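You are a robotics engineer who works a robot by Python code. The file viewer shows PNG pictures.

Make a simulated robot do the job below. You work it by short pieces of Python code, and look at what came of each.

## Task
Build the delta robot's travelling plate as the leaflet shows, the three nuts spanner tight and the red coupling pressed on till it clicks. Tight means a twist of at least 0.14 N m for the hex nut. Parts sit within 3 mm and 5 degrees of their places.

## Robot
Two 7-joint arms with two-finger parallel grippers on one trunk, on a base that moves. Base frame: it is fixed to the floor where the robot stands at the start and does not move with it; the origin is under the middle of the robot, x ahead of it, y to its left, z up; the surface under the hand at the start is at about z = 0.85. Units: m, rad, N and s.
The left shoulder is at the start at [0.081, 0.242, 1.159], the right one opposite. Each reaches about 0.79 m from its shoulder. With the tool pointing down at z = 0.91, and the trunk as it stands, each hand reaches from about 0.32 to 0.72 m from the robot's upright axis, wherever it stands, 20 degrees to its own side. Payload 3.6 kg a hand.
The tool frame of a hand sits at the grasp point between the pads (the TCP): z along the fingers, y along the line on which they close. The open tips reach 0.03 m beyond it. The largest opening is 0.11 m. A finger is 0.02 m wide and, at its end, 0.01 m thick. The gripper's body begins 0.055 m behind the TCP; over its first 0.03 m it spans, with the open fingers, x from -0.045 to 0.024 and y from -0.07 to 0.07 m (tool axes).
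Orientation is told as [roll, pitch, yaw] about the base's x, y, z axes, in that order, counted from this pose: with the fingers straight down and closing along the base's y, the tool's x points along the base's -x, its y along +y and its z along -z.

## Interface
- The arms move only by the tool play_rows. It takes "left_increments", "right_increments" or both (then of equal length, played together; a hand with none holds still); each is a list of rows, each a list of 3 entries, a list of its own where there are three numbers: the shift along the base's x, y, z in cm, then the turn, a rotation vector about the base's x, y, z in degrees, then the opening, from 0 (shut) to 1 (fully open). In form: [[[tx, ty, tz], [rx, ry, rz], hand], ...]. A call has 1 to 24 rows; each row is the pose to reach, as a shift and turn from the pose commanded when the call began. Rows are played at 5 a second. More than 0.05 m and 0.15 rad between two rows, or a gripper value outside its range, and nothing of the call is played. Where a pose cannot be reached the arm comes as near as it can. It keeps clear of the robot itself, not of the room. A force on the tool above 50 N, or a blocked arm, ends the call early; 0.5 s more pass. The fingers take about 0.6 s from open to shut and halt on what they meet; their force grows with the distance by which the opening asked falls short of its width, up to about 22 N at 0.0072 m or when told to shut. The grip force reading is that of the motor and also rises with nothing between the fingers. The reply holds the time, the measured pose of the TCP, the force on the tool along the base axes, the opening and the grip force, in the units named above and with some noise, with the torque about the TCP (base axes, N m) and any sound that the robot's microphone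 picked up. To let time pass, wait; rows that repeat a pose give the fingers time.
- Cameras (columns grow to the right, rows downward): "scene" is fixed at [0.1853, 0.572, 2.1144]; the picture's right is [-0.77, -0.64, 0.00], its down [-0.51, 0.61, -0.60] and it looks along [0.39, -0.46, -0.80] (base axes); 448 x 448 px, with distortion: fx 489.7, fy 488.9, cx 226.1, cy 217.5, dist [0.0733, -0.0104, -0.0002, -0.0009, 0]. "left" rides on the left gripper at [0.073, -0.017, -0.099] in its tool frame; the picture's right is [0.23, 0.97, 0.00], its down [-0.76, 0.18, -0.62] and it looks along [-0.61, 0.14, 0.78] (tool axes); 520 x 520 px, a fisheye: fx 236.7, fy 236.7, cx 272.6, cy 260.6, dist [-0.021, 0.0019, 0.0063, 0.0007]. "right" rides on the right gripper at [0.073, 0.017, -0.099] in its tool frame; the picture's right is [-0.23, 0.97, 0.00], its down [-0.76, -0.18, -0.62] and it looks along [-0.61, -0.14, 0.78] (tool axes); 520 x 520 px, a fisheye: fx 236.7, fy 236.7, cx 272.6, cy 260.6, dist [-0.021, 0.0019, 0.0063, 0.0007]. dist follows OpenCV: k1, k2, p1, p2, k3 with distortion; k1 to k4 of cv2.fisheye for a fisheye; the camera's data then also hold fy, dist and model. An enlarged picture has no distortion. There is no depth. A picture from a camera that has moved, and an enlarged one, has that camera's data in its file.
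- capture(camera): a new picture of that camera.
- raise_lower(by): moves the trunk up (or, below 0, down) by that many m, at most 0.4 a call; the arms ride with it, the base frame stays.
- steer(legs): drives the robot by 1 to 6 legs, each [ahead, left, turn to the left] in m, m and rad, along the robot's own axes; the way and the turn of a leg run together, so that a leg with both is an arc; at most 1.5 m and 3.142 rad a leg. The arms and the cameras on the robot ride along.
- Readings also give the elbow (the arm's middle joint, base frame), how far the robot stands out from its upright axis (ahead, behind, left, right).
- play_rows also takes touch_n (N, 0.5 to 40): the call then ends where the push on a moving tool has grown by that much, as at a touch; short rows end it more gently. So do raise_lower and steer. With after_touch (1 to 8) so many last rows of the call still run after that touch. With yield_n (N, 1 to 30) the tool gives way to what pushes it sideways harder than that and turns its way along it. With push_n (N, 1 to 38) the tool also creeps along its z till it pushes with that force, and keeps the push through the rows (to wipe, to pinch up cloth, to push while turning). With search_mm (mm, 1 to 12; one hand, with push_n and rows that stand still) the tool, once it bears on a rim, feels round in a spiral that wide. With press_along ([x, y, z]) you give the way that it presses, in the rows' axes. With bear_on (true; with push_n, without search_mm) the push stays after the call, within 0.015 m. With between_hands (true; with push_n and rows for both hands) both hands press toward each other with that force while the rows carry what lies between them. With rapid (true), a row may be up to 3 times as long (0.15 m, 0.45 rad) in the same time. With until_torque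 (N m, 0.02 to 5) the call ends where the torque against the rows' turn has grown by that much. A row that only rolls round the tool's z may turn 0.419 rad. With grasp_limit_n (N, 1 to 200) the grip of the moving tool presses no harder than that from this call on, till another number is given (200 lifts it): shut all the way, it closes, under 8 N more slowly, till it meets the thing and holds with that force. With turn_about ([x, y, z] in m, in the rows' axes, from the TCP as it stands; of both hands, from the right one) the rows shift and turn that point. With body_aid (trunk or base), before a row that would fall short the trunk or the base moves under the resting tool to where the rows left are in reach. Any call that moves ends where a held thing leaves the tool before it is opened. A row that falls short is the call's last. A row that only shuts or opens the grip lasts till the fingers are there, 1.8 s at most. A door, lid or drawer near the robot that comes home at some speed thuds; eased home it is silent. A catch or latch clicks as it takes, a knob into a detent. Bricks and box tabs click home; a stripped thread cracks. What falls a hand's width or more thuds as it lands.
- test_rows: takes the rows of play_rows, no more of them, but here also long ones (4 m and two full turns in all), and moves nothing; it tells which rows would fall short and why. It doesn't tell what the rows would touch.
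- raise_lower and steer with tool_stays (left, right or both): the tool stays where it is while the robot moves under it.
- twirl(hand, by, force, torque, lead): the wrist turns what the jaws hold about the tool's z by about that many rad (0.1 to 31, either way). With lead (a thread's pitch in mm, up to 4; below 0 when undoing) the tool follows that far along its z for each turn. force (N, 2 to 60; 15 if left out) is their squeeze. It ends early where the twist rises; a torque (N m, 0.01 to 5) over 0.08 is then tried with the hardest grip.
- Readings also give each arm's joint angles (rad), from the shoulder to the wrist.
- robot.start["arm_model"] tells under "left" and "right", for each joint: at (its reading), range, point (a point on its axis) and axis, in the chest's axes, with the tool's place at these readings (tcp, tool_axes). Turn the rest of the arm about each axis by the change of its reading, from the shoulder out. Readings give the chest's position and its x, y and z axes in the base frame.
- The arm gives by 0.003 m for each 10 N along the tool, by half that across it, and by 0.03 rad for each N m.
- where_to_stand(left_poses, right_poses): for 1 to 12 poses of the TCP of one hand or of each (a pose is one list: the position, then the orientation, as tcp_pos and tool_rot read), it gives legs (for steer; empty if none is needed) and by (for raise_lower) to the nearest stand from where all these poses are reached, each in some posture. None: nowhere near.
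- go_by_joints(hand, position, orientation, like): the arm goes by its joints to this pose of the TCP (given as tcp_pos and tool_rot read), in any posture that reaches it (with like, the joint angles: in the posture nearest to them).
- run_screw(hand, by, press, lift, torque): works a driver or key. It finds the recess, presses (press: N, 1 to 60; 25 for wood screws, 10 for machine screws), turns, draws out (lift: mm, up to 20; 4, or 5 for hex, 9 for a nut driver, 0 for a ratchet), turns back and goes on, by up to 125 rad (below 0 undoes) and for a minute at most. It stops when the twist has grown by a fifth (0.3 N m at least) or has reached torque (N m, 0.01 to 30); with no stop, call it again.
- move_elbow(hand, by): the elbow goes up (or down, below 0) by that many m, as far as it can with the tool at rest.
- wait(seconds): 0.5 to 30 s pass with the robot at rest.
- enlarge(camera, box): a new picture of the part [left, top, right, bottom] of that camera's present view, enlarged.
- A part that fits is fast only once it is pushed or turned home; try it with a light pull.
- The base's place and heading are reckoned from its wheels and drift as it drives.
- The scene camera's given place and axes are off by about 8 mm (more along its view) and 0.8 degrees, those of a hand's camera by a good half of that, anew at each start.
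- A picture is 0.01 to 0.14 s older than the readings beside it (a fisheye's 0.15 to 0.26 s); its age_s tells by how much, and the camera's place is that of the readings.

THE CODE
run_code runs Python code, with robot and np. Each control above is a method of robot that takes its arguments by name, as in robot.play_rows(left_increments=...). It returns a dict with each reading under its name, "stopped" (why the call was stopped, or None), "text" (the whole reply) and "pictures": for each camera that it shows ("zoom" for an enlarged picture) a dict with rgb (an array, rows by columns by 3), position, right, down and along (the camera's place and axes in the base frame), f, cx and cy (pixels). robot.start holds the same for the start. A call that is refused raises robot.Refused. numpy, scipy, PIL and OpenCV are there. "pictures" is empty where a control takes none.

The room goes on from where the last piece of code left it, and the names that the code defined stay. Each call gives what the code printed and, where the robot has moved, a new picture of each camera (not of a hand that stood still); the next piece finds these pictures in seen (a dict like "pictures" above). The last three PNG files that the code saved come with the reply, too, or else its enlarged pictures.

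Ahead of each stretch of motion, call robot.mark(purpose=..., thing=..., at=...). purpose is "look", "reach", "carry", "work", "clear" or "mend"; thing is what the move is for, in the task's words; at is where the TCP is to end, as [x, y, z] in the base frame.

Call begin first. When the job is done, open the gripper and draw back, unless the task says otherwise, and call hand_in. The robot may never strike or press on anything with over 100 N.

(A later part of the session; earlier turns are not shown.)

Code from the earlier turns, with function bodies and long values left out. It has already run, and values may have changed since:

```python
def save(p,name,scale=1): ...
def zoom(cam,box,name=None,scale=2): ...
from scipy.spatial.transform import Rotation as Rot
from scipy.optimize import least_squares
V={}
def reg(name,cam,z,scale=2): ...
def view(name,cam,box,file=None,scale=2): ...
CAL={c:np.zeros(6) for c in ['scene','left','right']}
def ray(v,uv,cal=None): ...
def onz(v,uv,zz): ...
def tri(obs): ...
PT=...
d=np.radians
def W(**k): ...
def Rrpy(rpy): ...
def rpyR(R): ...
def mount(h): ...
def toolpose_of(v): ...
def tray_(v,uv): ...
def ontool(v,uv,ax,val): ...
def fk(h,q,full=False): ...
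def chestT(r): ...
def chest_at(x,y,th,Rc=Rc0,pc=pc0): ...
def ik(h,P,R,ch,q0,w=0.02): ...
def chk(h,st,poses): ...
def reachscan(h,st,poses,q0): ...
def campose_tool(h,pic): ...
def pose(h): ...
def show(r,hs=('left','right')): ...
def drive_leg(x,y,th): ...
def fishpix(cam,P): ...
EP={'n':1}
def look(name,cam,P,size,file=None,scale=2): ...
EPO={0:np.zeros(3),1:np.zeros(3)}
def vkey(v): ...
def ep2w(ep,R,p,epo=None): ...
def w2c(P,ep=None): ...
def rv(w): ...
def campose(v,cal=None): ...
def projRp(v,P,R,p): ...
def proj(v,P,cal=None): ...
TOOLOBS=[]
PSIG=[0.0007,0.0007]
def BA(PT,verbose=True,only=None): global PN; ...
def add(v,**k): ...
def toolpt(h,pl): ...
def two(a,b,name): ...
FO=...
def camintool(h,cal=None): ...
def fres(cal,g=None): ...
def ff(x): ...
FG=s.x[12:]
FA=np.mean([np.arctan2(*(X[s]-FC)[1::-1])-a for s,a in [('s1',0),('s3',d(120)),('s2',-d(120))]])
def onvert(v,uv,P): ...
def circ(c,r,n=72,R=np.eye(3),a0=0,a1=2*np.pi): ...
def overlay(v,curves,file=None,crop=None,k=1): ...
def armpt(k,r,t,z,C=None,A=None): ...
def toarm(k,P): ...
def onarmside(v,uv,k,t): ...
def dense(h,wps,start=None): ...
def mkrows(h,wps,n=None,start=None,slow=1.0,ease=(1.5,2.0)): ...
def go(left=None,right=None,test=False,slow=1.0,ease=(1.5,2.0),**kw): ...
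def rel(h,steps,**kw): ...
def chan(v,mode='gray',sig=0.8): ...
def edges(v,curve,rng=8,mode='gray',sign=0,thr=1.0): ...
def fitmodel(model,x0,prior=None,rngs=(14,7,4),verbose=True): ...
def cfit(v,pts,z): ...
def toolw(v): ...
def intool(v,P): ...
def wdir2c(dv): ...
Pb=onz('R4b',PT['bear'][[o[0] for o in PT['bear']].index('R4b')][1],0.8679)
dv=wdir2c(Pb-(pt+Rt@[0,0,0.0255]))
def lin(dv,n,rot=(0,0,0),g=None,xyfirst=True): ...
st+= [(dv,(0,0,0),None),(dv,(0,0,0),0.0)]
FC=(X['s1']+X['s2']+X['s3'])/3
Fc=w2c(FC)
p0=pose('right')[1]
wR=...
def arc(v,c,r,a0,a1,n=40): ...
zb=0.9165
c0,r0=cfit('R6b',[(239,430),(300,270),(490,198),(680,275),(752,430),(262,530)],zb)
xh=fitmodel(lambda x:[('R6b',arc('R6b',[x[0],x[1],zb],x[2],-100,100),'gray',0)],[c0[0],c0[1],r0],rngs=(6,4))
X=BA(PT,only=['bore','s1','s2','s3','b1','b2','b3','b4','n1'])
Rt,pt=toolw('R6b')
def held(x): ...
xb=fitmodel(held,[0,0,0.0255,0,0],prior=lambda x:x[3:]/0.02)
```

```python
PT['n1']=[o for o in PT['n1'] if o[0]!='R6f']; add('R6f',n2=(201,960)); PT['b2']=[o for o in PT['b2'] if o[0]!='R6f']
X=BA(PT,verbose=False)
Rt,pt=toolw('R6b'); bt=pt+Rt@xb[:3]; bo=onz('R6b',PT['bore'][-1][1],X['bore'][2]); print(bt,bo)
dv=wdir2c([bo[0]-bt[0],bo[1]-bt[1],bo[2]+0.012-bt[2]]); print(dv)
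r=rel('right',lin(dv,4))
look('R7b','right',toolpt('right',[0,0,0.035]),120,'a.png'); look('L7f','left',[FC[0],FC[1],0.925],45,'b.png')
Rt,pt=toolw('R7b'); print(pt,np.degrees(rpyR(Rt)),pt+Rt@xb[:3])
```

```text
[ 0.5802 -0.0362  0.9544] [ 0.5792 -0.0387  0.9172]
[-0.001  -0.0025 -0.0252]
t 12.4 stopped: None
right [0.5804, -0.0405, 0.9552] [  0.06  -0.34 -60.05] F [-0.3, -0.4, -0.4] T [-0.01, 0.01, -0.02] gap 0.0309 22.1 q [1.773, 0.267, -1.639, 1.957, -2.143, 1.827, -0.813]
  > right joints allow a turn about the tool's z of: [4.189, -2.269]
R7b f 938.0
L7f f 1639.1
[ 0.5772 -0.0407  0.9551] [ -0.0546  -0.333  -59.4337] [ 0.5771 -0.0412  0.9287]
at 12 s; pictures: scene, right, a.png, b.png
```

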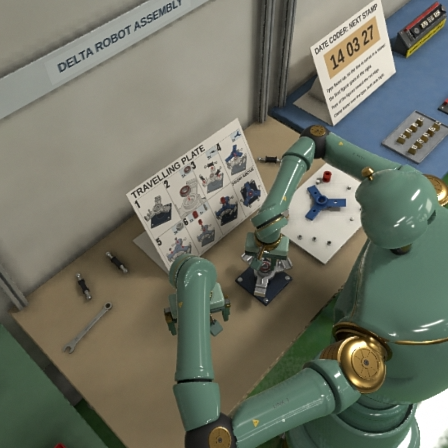

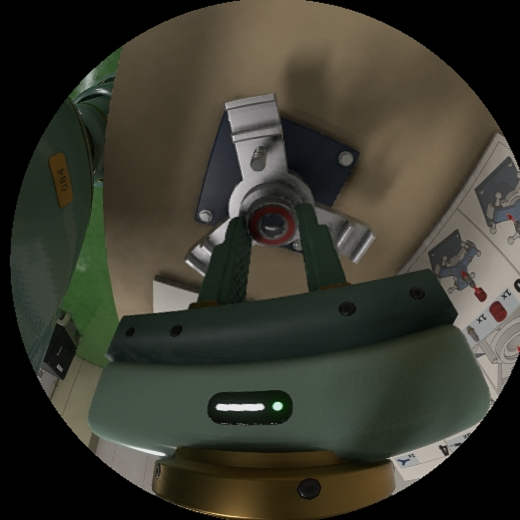

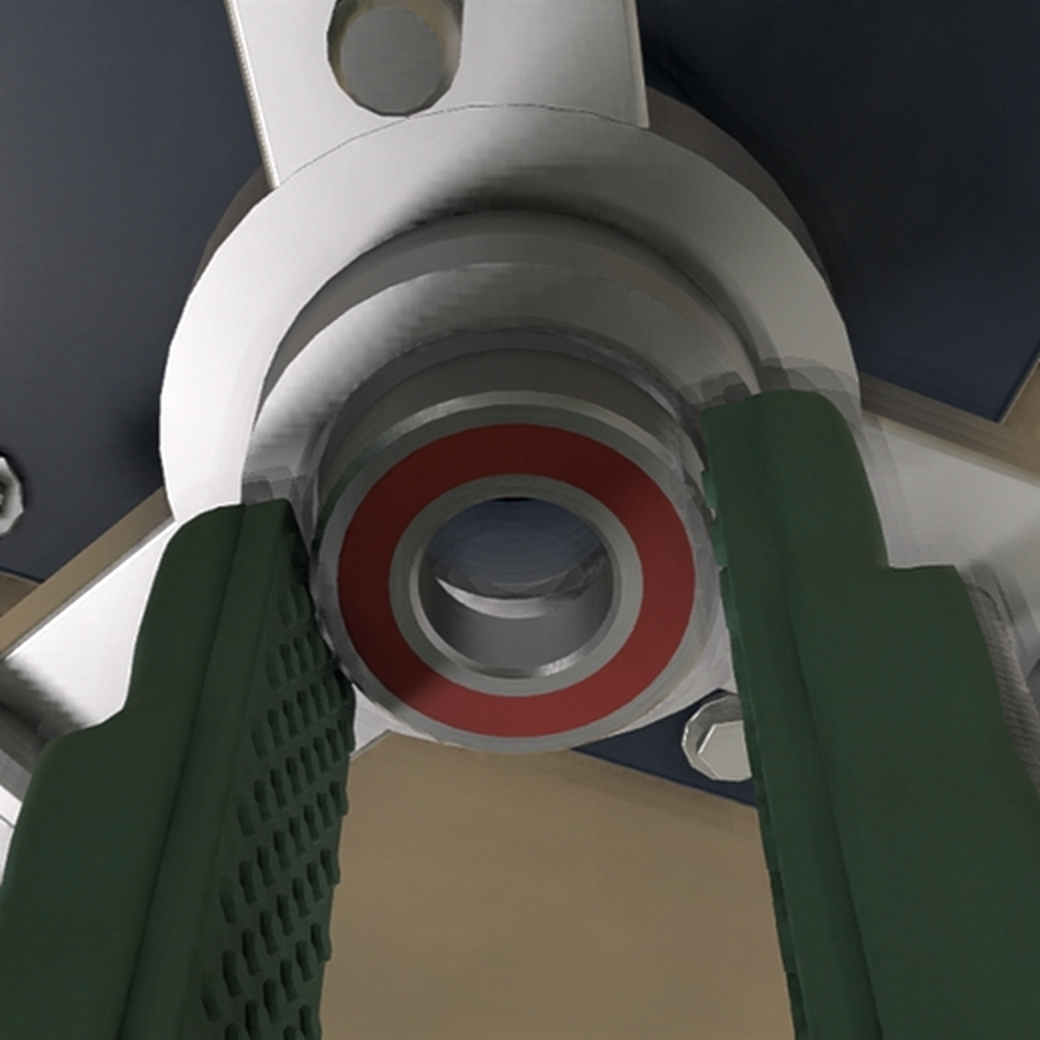

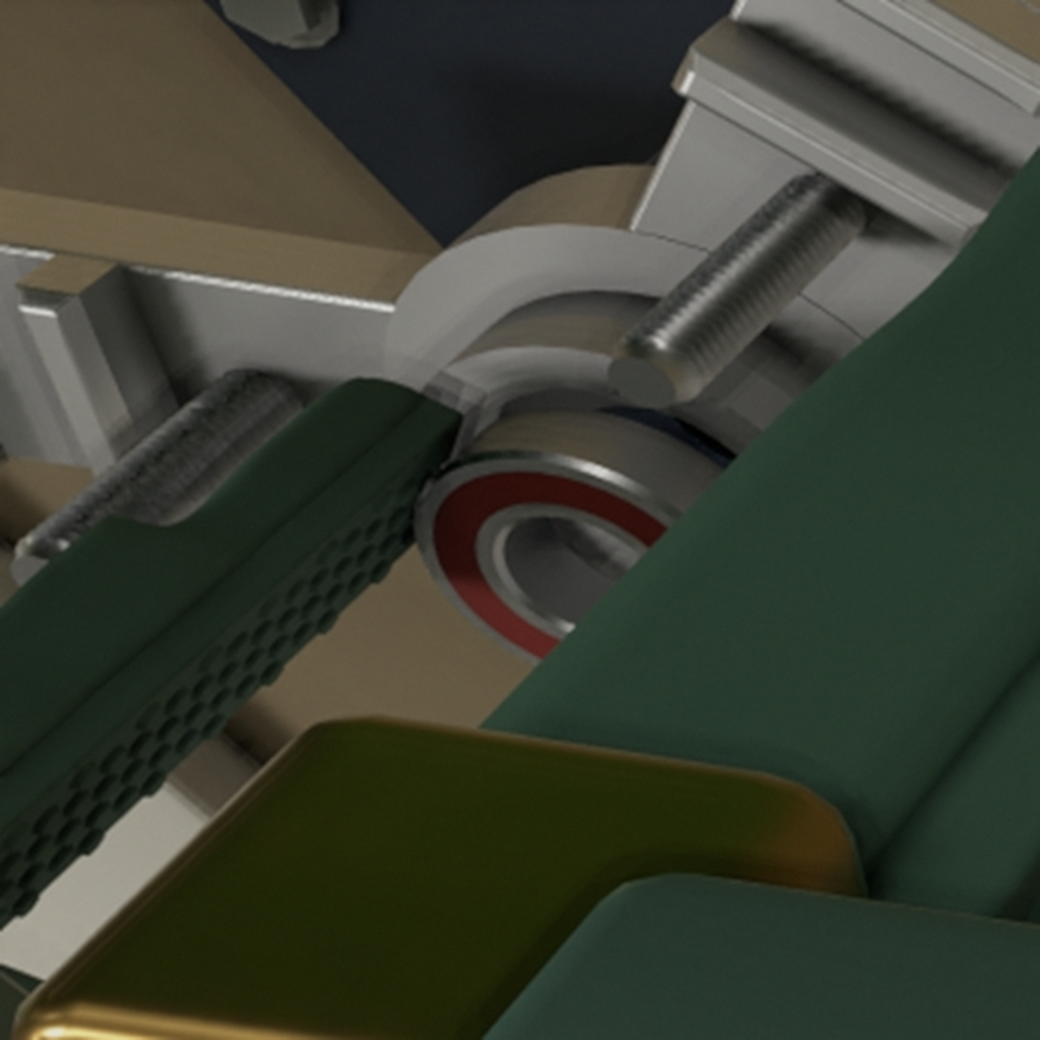

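```python
def hubm(v,c,rf,dz,a=70): return [(v,arc(v,c,0.0221,-a,a),'gray',0),(v,np.r_[arc(v,[c[0],c[1],c[2]-dz],rf,35,80,20)],'gray',0),(v,np.r_[arc(v,[c[0],c[1],c[2]-dz],rf,-80,-35,20)],'gray',0)]
c6,_=cfit('R6b',[(239,430),(300,270),(490,198),(680,275),(752,430),(262,530)],0.9172)
x6=fitmodel(lambda x:hubm('R6b',x[:3],x[3],x[4],100),[*c6,0.0299,0.009],prior=lambda x:np.array([(x[4]-0.009)/0.002]),rngs=(8,5,3))
c7,r7=cfit('R7b',[(244,470),(300,355),(400,283),(510,262),(640,290),(720,360)],0.9165); print(c7,r7)
x7=fitmodel(lambda x:hubm('R7b',x[:3],x6[3],x6[4]),c7,rngs=(8,5,3))
overlay('R7b',[c for _,c,_,_ in hubm('R7b',x7,x6[3],x6[4])]+[circ(x7,0.017),circ(pt+Rt@xb[:3]-[0,0,.009],0.016)],'a.png')
print('offset',x7-(pt+Rt@xb[:3]))
```

```text
fit [ 0.5793 -0.0389  0.9167  0.0302  0.0108] n [37, 20, 20] med res 0.22
[ 0.5767 -0.042   0.9165] 0.021902522218444676
fit [ 0.5767 -0.0415  0.9182] n [31, 20, 20] med res 0.26
offset [-0.0004 -0.0003 -0.0105]
at 12 s; pictures: a.png
```

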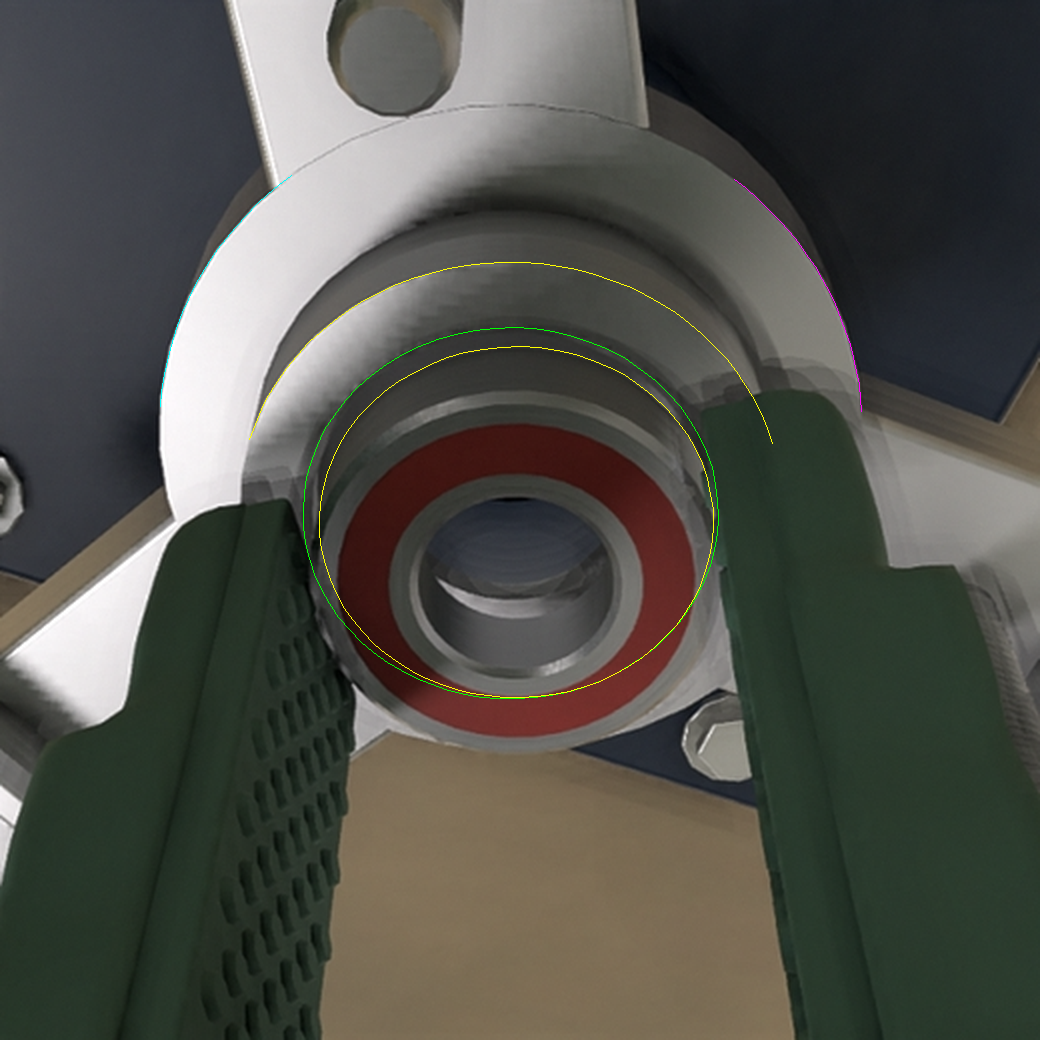

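```python
st=[([-0.0004,-0.0003,-0.001*k],(0,0,0),None) for k in (1,2,3,4,5,6,7,7.5)]
r=rel('right',st,touch_n=5)
look('R8b','right',toolpt('right',[0,0,0.035]),120,'a.png')
```

```text
t 14.4 stopped: stopped in row 8 (right hand): the force on the tool changed by as much as was asked; the commanded pose now lies on the row's line, as far along as the tool got
right [0.579, -0.042, 0.9509] [  0.06  -0.29 -59.99] F [1.8, 1.4, -1.1] T [0.09, -0.04, -0.02] gap 0.0309 22.2 q [1.766, 0.269, -1.644, 1.96, -2.15, 1.819, -0.808]
  > right joints allow a turn about the tool's z of: [4.189, -2.269]
  > stopped in row 8 (right hand): the force on the tool changed by as much as was asked; the commanded pose now lies on the row's line, as far along as the tool got
R8b f 938.0
at 14 s; pictures: scene, right, a.png
```

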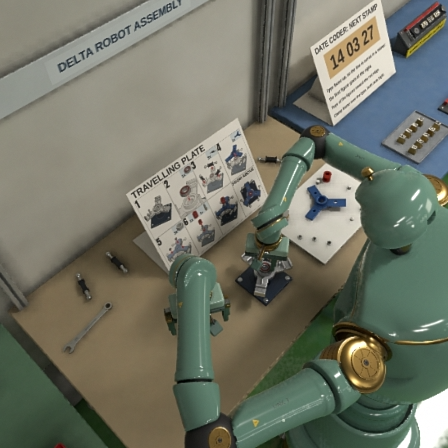

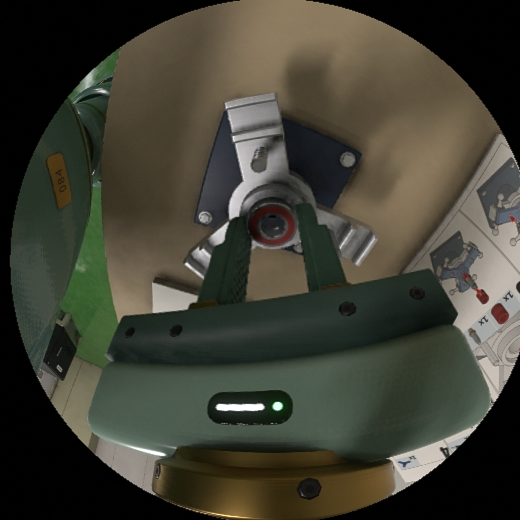

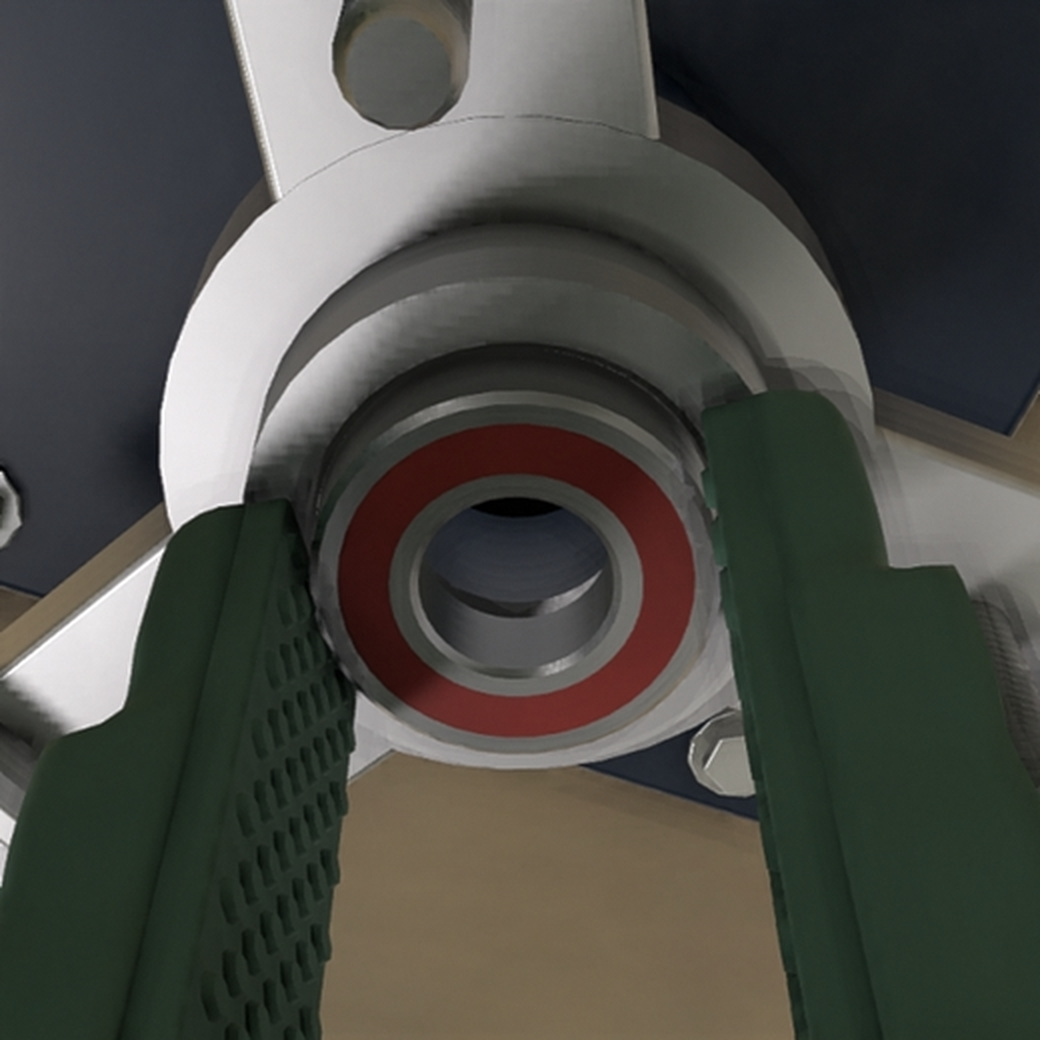

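```python
def hubrel(v,guess_pts=None,ref=None):
    Rt,pt=toolw(v); c=pt+Rt@ref
    x=fitmodel(lambda x:hubm(v,x[:3],x6[3],x6[4]),c,rngs=(14,8,5,3)); return x,intool(v,x),Rt,pt
x8,t8,Rt,pt=hubrel('R8b',ref=intool('R7b',x7)+[0,0,-0.0035]); print(intool('R7b',x7),t8)
xb8=fitmodel(lambda x:[('R8b',circ(pt+Rt@x[:3],r_,R=Rt),'logred',0) for r_ in (0.01382,0.00993)],xb[:3])
print(x8-(pt+Rt@xb8))
```

```text
fit [ 0.5771 -0.041   0.9186] n [35, 20, 20] med res 0.35
[-0.0002 -0.0008  0.0369] [-0.     -0.0001  0.0333]
fit [-0.0002 -0.0003  0.0265] n [72, 72] med res 0.2
[ 0.0001  0.0002 -0.0068]
at 14 s; pictures: none, as the robot has not moved
```

```python
robot.mark(purpose='work',thing='bearing',at=[Fc[0],Fc[1],0.947])
r=rel('right',[([0.0002,0.0002,0],(0,0,0),None)]*5,push_n=12)
look('R9b','right',toolpt('right',[0,0,0.035]),120,'a.png')
x9,t9,Rt,pt=hubrel('R9b',ref=t8+[0,0,-0.002]); print(t9)
xb9=fitmodel(lambda x:[('R9b',circ(pt+Rt@x[:3],r_,R=Rt),'logred',0) for r_ in (0.01382,0.00993)],xb[:3]); print(x9-(pt+Rt@xb9))
```

```text
t 15.6 stopped: None
right [0.579, -0.042, 0.9506] [  0.    -0.11 -59.99] F [1.8, -0.8, 10.8] T [0.0, 0.14, 0.03] gap 0.0309 22.1 q [1.765, 0.269, -1.644, 1.957, -2.149, 1.817, -0.81]
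  > right joints allow a turn about the tool's z of: [4.189, -2.269]
R9b f 938.0
fit [ 0.5796 -0.0408  0.9185] n [34, 20, 20] med res 0.39
[-0.0001 -0.0001  0.033 ]
fit [-0.0002 -0.0003  0.0265] n [72, 72] med res 0.2
[ 0.0001  0.0002 -0.0065]
at 16 s; pictures: scene, a.png
```

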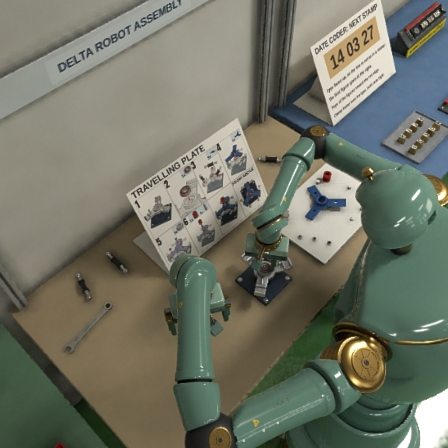

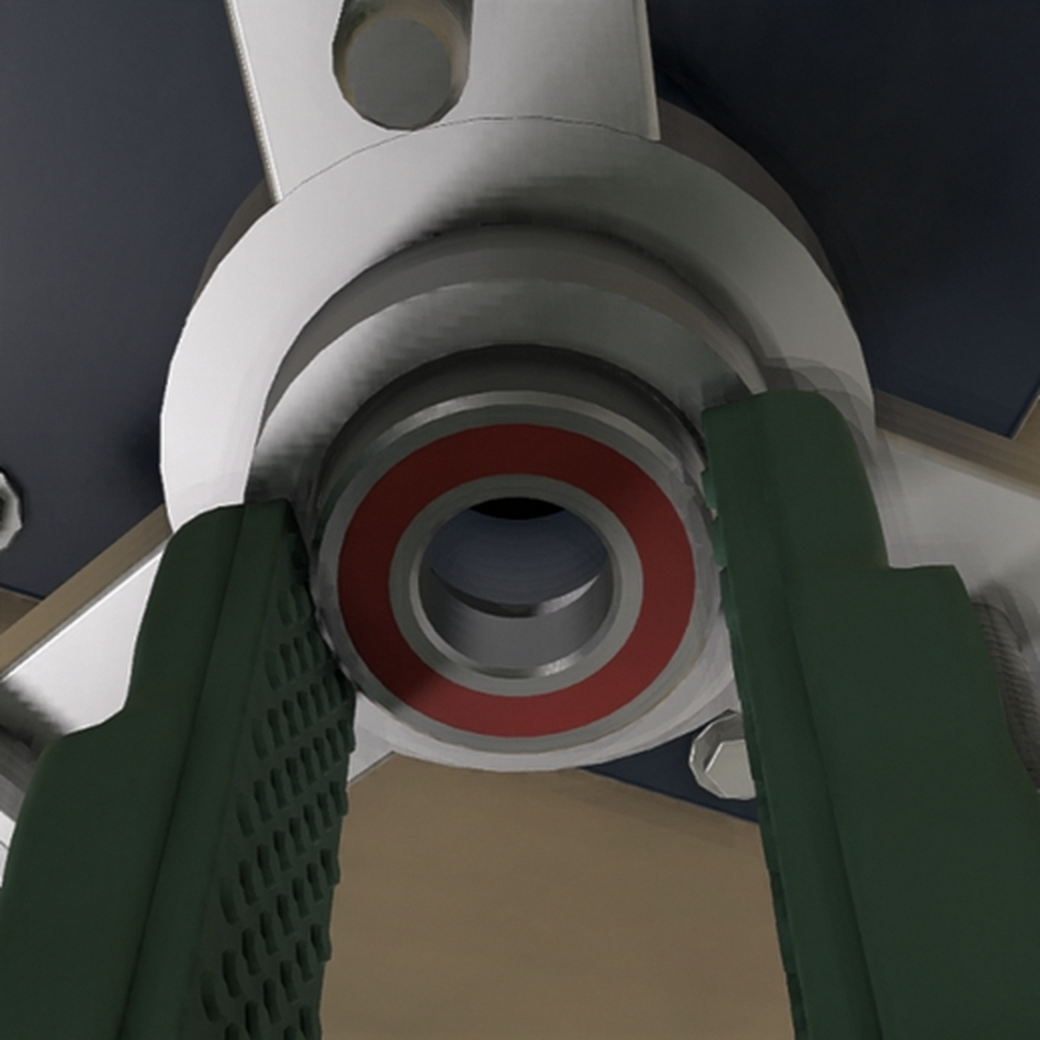

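```python
look('L9f','left',[FC[0]-0.01,FC[1]-0.005,0.921],24,'a.png'); look('R9c','right',toolpt('right',[0.008,-0.018,0.032]),40,'b.png'); look('S9','scene',[FC[0],FC[1],0.92],36,'c.png')
```

```text
L9f f 1939.8
R9c f 1939.8
S9 f 6099.6
at 16 s; pictures: a.png, b.png, c.png
```

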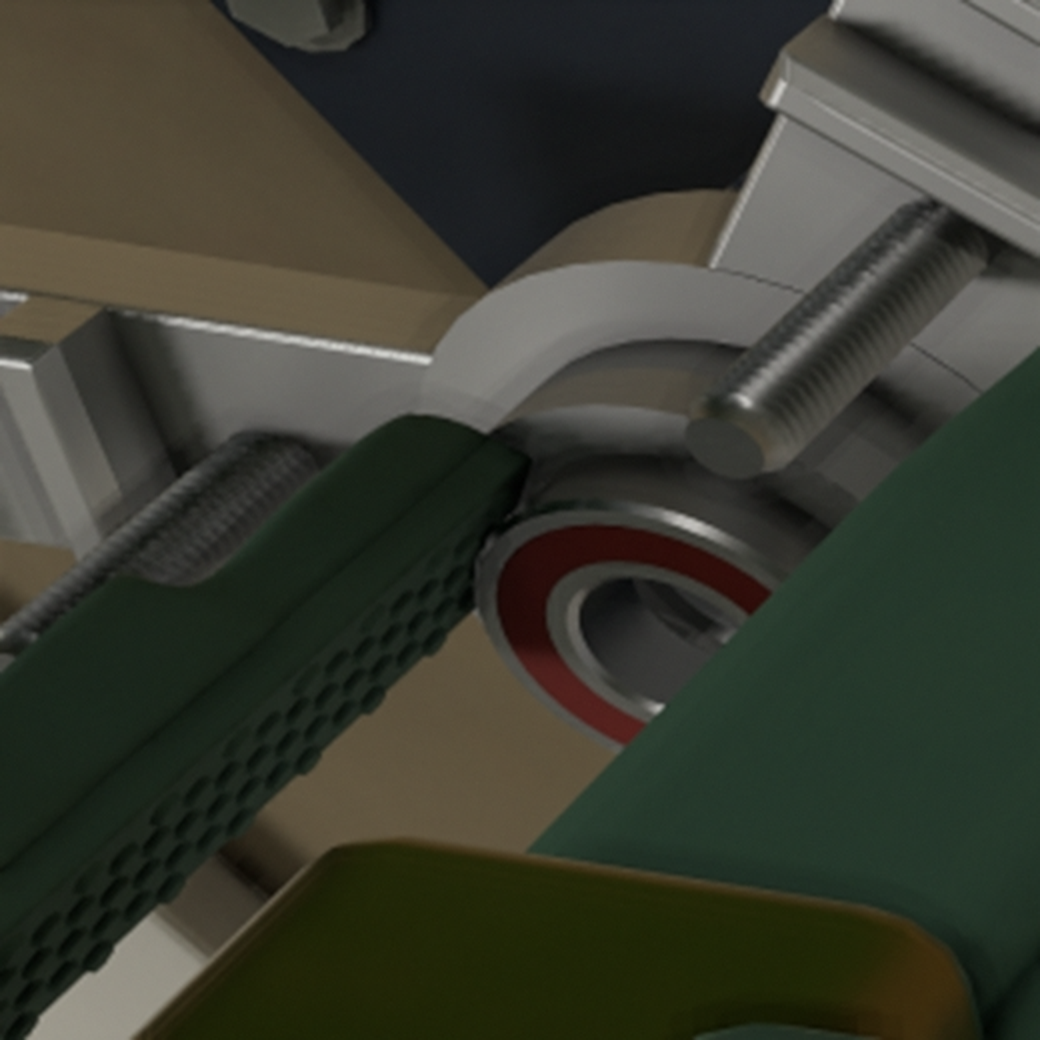

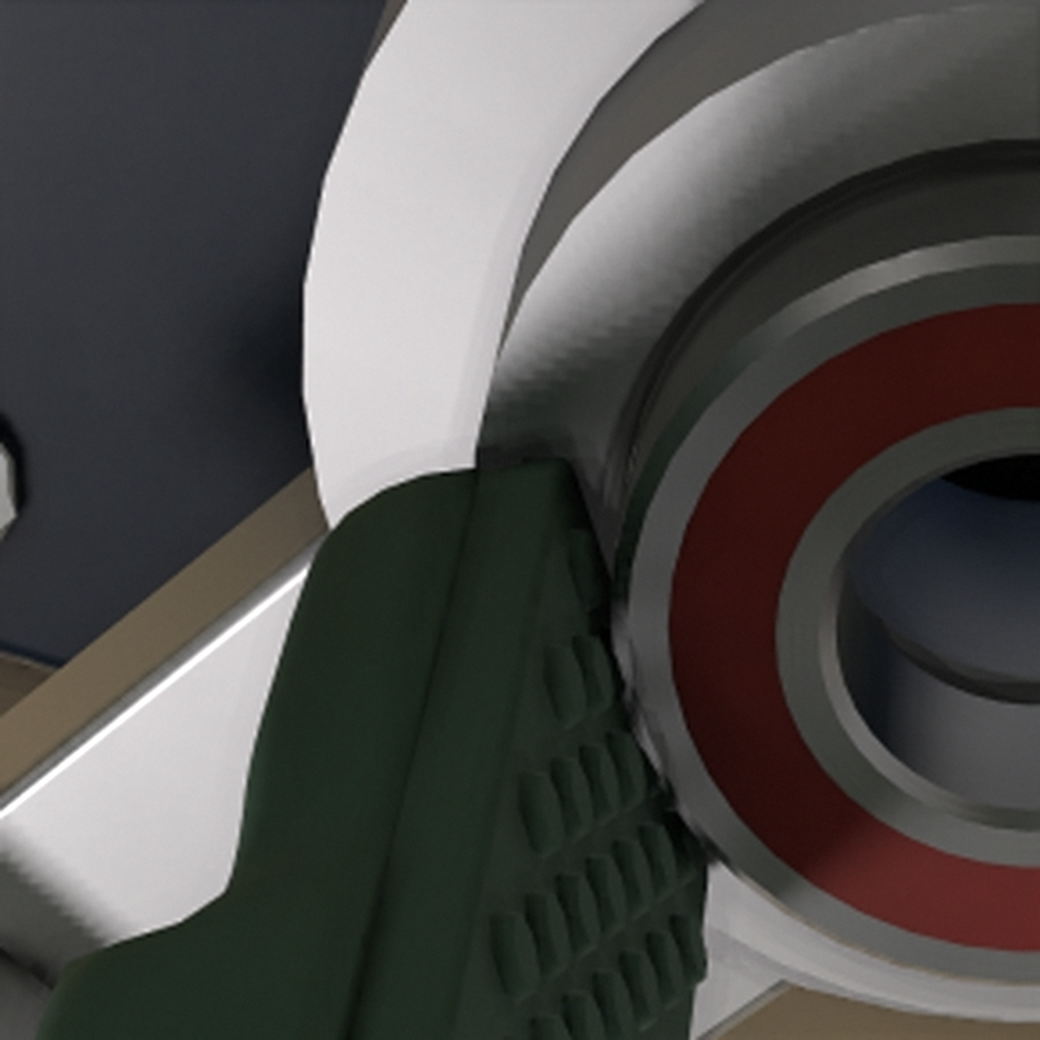

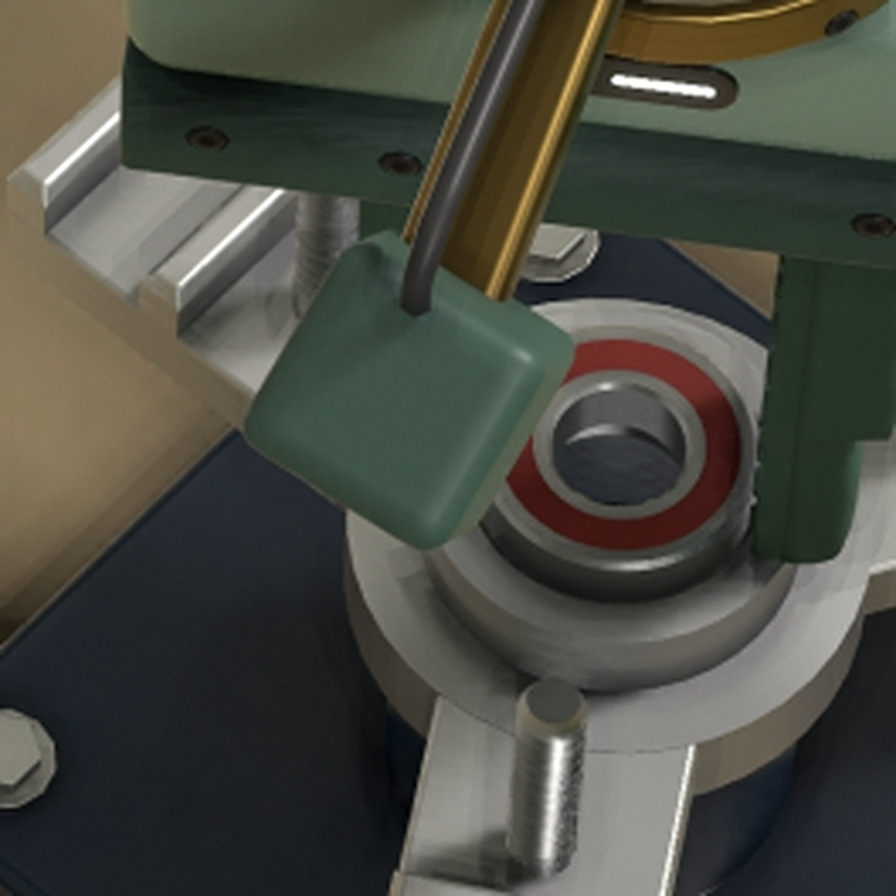

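```python
r=rel('right',[([0,0,0],(0,0,0),0.345),([0,0,0.004],(0,0,0),None),([0,0,0.010],(0,0,0),None)])
look('R10b','right',toolpt('right',[0,0,0.042]),120,'a.png')
x10,t10,Rt,pt=hubrel('R10b',ref=t9+[0,0,0.009]); print(t10)
```

```text
t 18.5 stopped: None
right [0.5781, -0.042, 0.9567] [  0.11  -0.23 -59.99] F [0.1, 0.3, 0.6] T [0.04, 0.01, 0.01] gap 0.0374 0.0 q [1.777, 0.271, -1.637, 1.962, -2.14, 1.826, -0.81]
  > right joints allow a turn about the tool's z of: [4.189, -2.269]
R10b f 930.6
fit [ 0.5762 -0.0411  0.9198] n [38, 20, 19] med res 0.24
[0.0004 0.0003 0.0372]
at 19 s; pictures: scene, right, a.png
```

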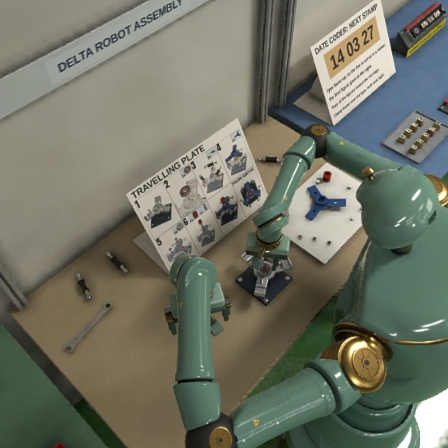

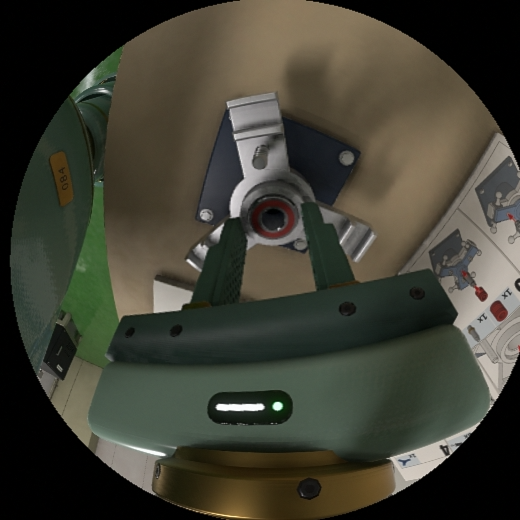

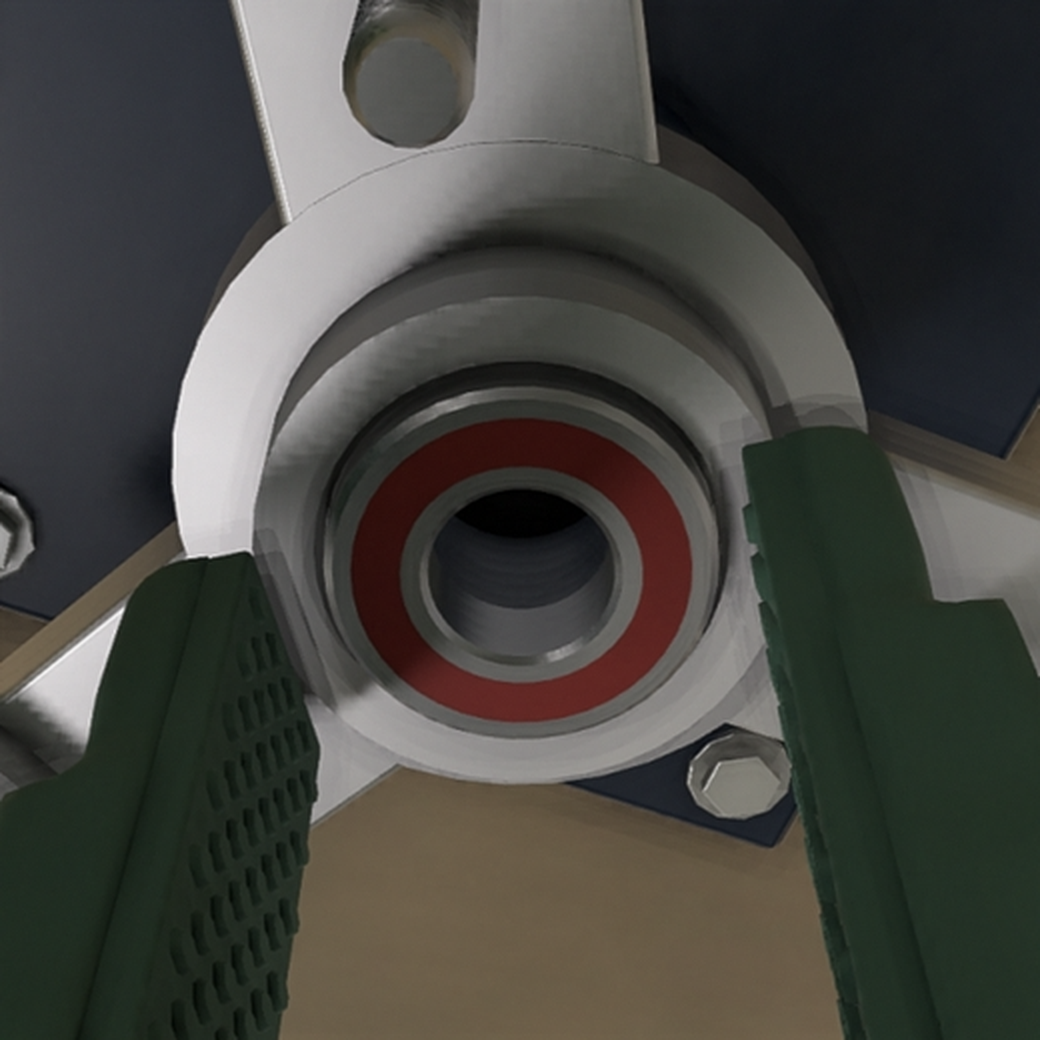

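```python
xb10=fitmodel(lambda x:[('R10b',circ(x[:3],r_),'logred',0) for r_ in (0.01382,0.00993)],x10+[0,0,0.003]); print('bearing top - rim',xb10-x10)
xx=fitmodel(lambda x:[('R10b',arc('R10b',x[:3],0.0221,-70,70),'gray',0),('R10b',arc('R10b',x[:3],0.0221,150,210,20),'gray',0)],x10,rngs=(8,5,3)); print(xb10-xx)
xf=fitmodel(lambda x:[('R6b',arc('R6b',[x6[0],x6[1],x[0]],x[1],-75,75),'gray',0)],[0.9105,0.0102],rngs=(8,5,3)); print('floor depth',x6[2]-xf[0])
overlay('R6b',[arc('R6b',[x6[0],x6[1],xf[0]],xf[1],-90,90)],'a.png',crop=(280,230,720,520),k=2)
```

```text
fit [ 0.5763 -0.0413  0.9227] n [72, 72] med res 0.19
bearing top - rim [ 0.0001 -0.0002  0.0028]
fit [ 0.576  -0.0407  0.9212] n [37, 20] med res 0.46
[ 0.0002 -0.0006  0.0015]
fit [0.9106 0.0105] n [40] med res 0.04
floor depth 0.006083286725669712
at 19 s; pictures: a.png
```

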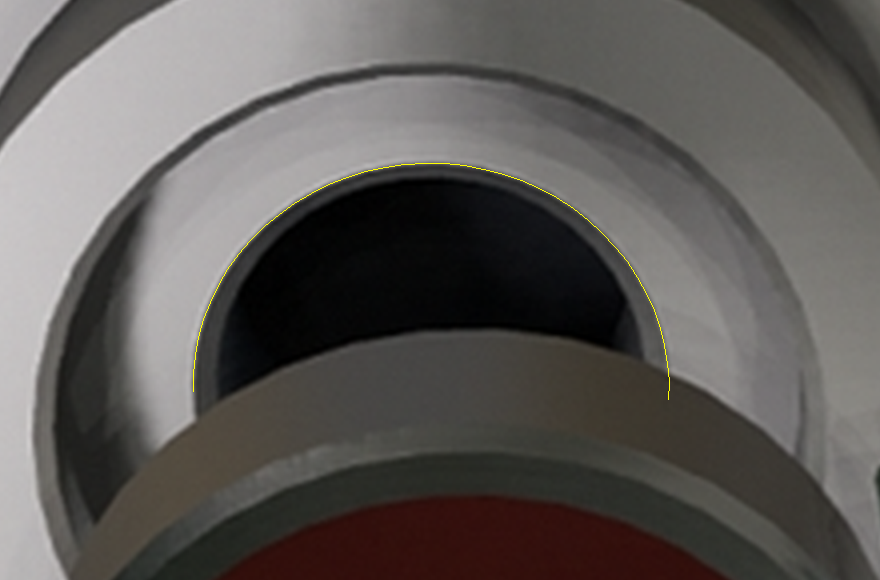

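```python
FO=[(v,sx,sy,uv,0.110) for v,sx,sy,uv in FO[:8]] if len(FO[0])==4 else FO
FO+=[('R4b',1,-1,(27,644),.0499),('R4b',-1,-1,(131,915),.0499),('R4b',1,1,(908,459),.0499),('R6b',1,-1,(272,559),.0309),('R6b',1,1,(717,463),.0309),('R10b',1,-1,(252,549),.0374),('R10b',-1,-1,(320,748),.0374),('R10b',1,1,(741,446),.0374),('R9c',1,-1,(568,455),.0309)]
def fres(cal,g=None):
    g=FG if g is None else g; r=[]
    for v,sx,sy,uv,gap in FO: r.append((projRp(v,[sx*g[0],sy*(gap/2+g[1]),g[2]],*camintool(V[v]['cam'],cal[0]))[0]-uv)/3)
    return np.concatenate(r)
def ff(x):
    cal={'left':x[:6],'right':x[6:12]}
    return np.r_[fres((cal,),x[12:]),x[:3]/.003,x[6:9]/.003,(x[3:6]-CAL['left'][3:])/.002,(x[9:12]-CAL['right'][3:])/.002,(x[12:]-[.01,.0005,.03])/[.0007,.002,.0004]]
s=least_squares(ff,np.r_[CAL['left'],CAL['right'],0.0096,0.0005,0.03],x_scale=.001); print(s.x*1000,np.round(s.fun,1))
```

```text
[ 1.0912  0.1162 -7.2345  0.845  -0.0558  7.453  -0.3296  2.1063 -1.9495  0.6432  1.1933 -2.8203  9.6926  0.7392 30.1524] [ 0.1  0.7 -0.1 -0.5  0.1 -0.4  0.4  0.5  0.4 -0.7 -0.5  0.3 -0.1  0.7  0.2 -0.4  0.7  0.   0.5 -0.9 -0.3 -0.3 -1.5 -0.5 -0.4 -0.1 -0.3  0.5  0.7  0.9 -0.2
  0.3  0.1 -0.   0.4  0.  -2.4 -0.1  0.7 -0.6 -0.  -0.1  0.5 -0.   0.4 -0.2 -0.4  0.1  0.4]
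at 19 s; pictures: none, as the robot has not moved
```

```python
FG=s.x[12:]; PSIG[:]=[0.001,0.001]
X=BA(PT,only=['bore','s1','s2','s3','Ta','A3a','A3b','A1a','A1b','n1'])
FC=(X['s1']+X['s2']+X['s3'])/3; FA=np.mean([np.arctan2(*(X[s_]-FC)[1::-1])-a for s_,a in [('s1',0),('s3',d(120)),('s2',-d(120))]]); print(FC,np.degrees(FA))
A3=w2c((X['A3a']+X['A3b'])/2); y3=np.degrees(np.arctan2(*(X['A3a']-X['A3b'])[1::-1])-EPO[1][2])-180; print(A3,y3)
p0=pose('right')[1]
wR=[([p0[0],p0[1],1.0],[0,0,-60],None),([0.62,-0.25,1.03],[0,0,-90],0.3),([0.73,-0.42,1.01],[0,0,-125],0.3),([A3[0],A3[1],0.955],[0,0,y3],0.3),([A3[0],A3[1],0.925],[0,0,y3],0.3)]
go(right=wR,test=True)
```

```text
Traceback (most recent call last):
  File "code39", line 3, in <module>
    X=BA(PT,only=['bore','s1','s2','s3','Ta','A3a','A3b','A1a','A1b','n1'])
  File "code18", line 48, in BA
    s=least_squares(res,x0,x_scale=0.001,loss='soft_l1',f_scale=1.5,max_nfev=30)
  File "code18", line 45, in res
    for f in TOOLOBS: r.append(f(cal))
                               ~^^^^^
  File "code21", line 8, in fres
    for v,sx,sy,uv in FO: r.append((projRp(v,[sx*g[0],sy*g[1],g[2]],*camintool(V[v]['cam'],cal[0]))[0]-uv)/3)
        ^^^^^^^^^^
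ValueError: too many values to unpack (expected 4)
at 19 s; pictures: none, as the robot has not moved
```

```python
TOOLOBS[:]=[fres]
X=BA(PT,only=['bore','s1','s2','s3','Ta','A3a','A3b','A1a','A1b','n1'])
def updF():
    global FC,FA
    FC=(X['s1']+X['s2']+X['s3'])/3; FA=np.mean([np.arctan2(*(X[s_]-FC)[1::-1])-a for s_,a in [('s1',0),('s3',d(120)),('s2',-d(120))]]); print(FC,np.degrees(FA))
updF()
A3=w2c((X['A3a']+X['A3b'])/2); y3=np.degrees(np.arctan2(*(X['A3a']-X['A3b'])[1::-1])-EPO[1][2])-180; print(A3,y3)
p0=pose('right')[1]
wR=[([p0[0],p0[1],1.0],[0,0,-60],None),([0.62,-0.25,1.03],[0,0,-90],0.3),([0.73,-0.42,1.01],[0,0,-125],0.3),([A3[0],A3[1],0.955],[0,0,y3],0.3),([A3[0],A3[1],0.925],[0,0,y3],0.3)]
go(right=wR,test=True)
```

```text
scene [-4.2 -2.4  3. ] [-0.02 -0.42  0.83] sd [2.7 2.7 2.6] [0.11 0.11 0.08]
left [ 1.   0.1 -7.2] [0.03 0.02 0.37] sd [0.3 0.3 0.2] [0.11 0.09 0.07]
right [-0.4  2.  -2. ] [ 0.    0.08 -0.14] sd [0.3 0.3 0.2] [0.1  0.09 0.06]
epoch 1 [-0.9 -2.6] 0.49
('left', 0.0) [-0.1 -0.3 -0.4] [-0.    0.   -0.02]
('left', 3.2) [-1.4  0.1 -0.4] [ 0.01  0.02 -0.04]
('left', 5.7) [ 1.4 -0.6  0.9] [-0.02 -0.01  0.21]
('right', 0.0) [-0.1  0.3 -0.2] [0.02 0.01 0.03]
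('right', 3.2) [-0.8  0.   0.7] [-0.02  0.   -0.11]
('right', 5.7) [ 0.9 -0.3 -0.4] [ 0.   -0.01 -0.02]
('right', 11.0) [-0.   0.9  0. ] [-0.   -0.01  0.06]
Ta [ 0.6883 -0.5472  0.8583] []
n1 [ 0.5795 -0.2242  0.8658] [('R0', [-1, 2]), ('L1', [0, 2]), ('R3n', [0, -2])]
s3 [0.5589 0.0002 0.9408] [('Sf', [-1, -2])]
bore [ 0.5784 -0.0386  0.9184] [('Sf', [1, 2])]
A1a [1.0092 0.2964 0.8579] []
A1b [0.9293 0.3232 0.8577] []
A3b [ 0.8105 -0.4586  0.8601] [('L1', [-3, -2])]
s1 [ 0.6213 -0.0404  0.9408] []
s2 [ 0.5548 -0.074   0.9408] [('L3f', [2, -1])]
A3a [ 0.8832 -0.4135  0.8582] []
[ 0.5784 -0.0381  0.9408] -3.1743251907945345
[ 0.8449 -0.4389  0.8591] -148.68561206070046
18 every row is in reach
at 19 s; pictures: scene
```

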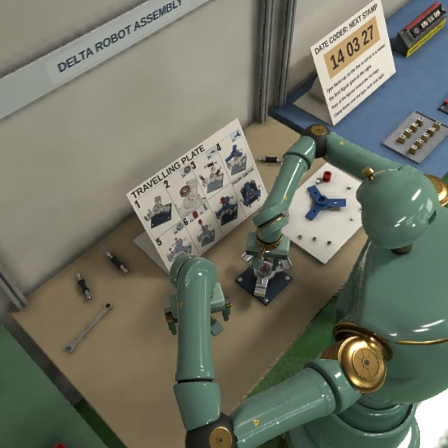

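```python
robot.mark(purpose='reach',thing='ball axle',at=[A3[0],A3[1],0.892])
r=go(right=wR)
look('R11a','right',[0.847,-0.436,0.859],170,'a.png')
```

```text
t 22.7 stopped: None
right [0.8477, -0.4386, 0.9252] [   0.      0.   -148.57] F [0.7, 0.4, 0.1] T [0.04, -0.03, -0.02] gap 0.0333 0.1 q [1.681, 0.909, -1.611, 1.098, -2.115, 1.775, -0.744]
  > right joints allow a turn about the tool's z of: [4.014, -2.269]
R11a f 591.7
at 23 s; pictures: scene, right, a.png
```

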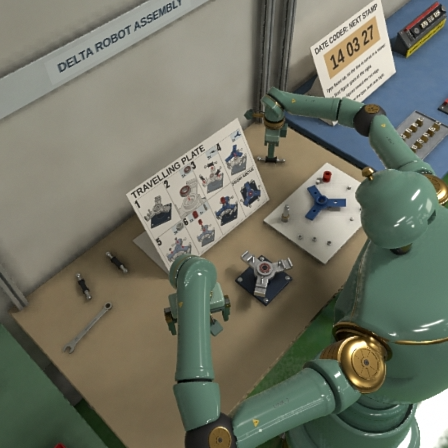

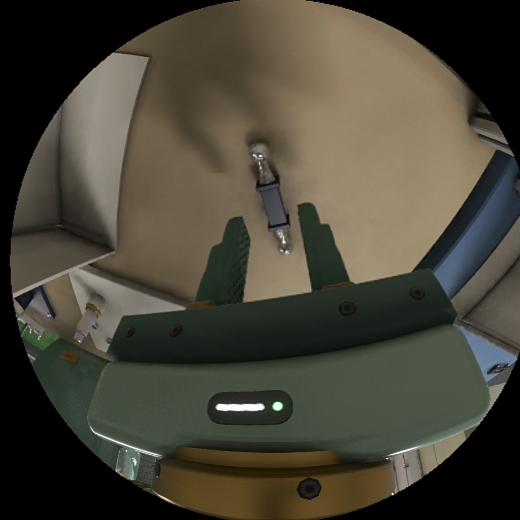

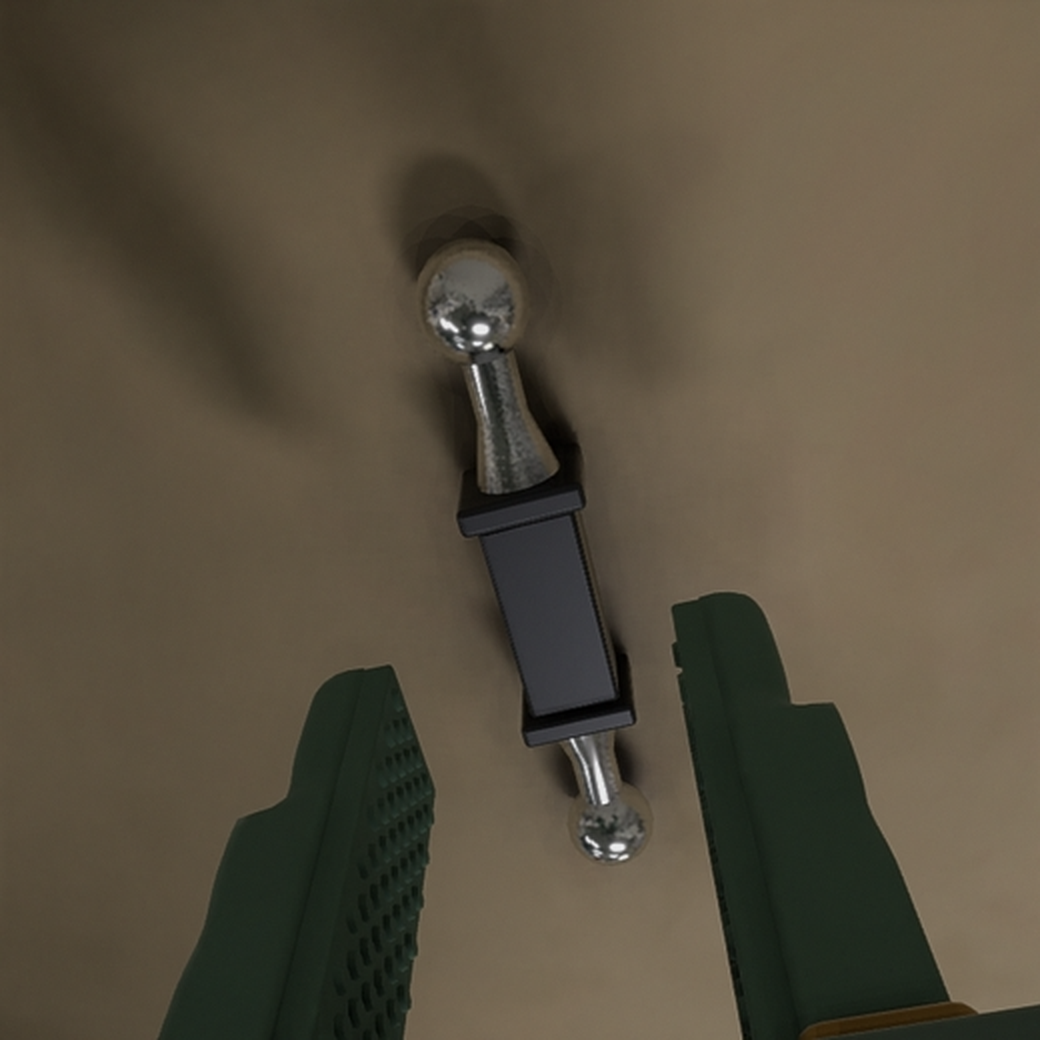

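```python
look('R11b','right',[0.847,-0.436,0.859],128)
def sph(v,c,r,a0=0,a1=360,n=48,ref=None):
    p=campose(v)[1]; w=np.array(c)-p; D_=np.linalg.norm(w); w/=D_; e1=np.array([1.,0,0]) if ref is None else np.array(ref,float); e1=e1-w*(e1@w); e1/=np.linalg.norm(e1); e2=np.cross(w,e1)
    return circ(c-w*r*r/D_,r*np.sqrt(1-(r/D_)**2),n,np.array([e1,e2,w]).T,d(a0),d(a1))
def seg(a,b,n=14): return np.linspace(a,b,n)
zc=0.8588
a=onz('R11a',(470,301),zc); b=onz('R11a',(610,823),zc); print(a,b,np.linalg.norm(a-b))
c=(a+b)/2; u=(a-b)/np.linalg.norm(a-b); w=np.cross([0,0,1],u)
for zz,uvs in [(zc+0.009,[(458,516),(580,484),(585,507),(465,538),(523,728),(633,704),(636,723),(527,747)]),(zc+0.007,[(481,541),(574,516),(535,716),(618,696)]),(zc-0.009,[(579,445),(628,655)])]:
    for uv in uvs: q=onz('R11a',uv,zz)-c; print(round(zz,4),uv,round(q@u,4),round(q@w,4))
print(np.linalg.norm(onz('R11a',(416,301),zc)-onz('R11a',(525,301),zc)))
save(V['R11b']['z'],'a.png',2)
```

```text
R11b f 842.3
[ 0.8826 -0.4139  0.8588] [ 0.8115 -0.4603  0.8588] 0.08488111533813768
0.8678 (458, 516) 0.0189 0.0082
0.8678 (580, 484) 0.019 -0.0089
0.8678 (585, 507) 0.0158 -0.0088
0.8678 (465, 538) 0.0157 0.0082
0.8678 (523, 728) -0.0154 0.0082
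0.8678 (633, 704) -0.0155 -0.009
0.8678 (636, 723) -0.0188 -0.0088
0.8678 (527, 747) -0.0189 0.0084
0.8658 (481, 541) 0.014 0.0065
0.8658 (574, 516) 0.0142 -0.007
0.8658 (535, 716) -0.015 0.0062
0.8658 (618, 696) -0.0147 -0.007
0.8498 (579, 445) 0.0183 -0.009
0.8498 (628, 655) -0.0166 -0.009
0.014064584128335797
at 23 s; pictures: a.png
```

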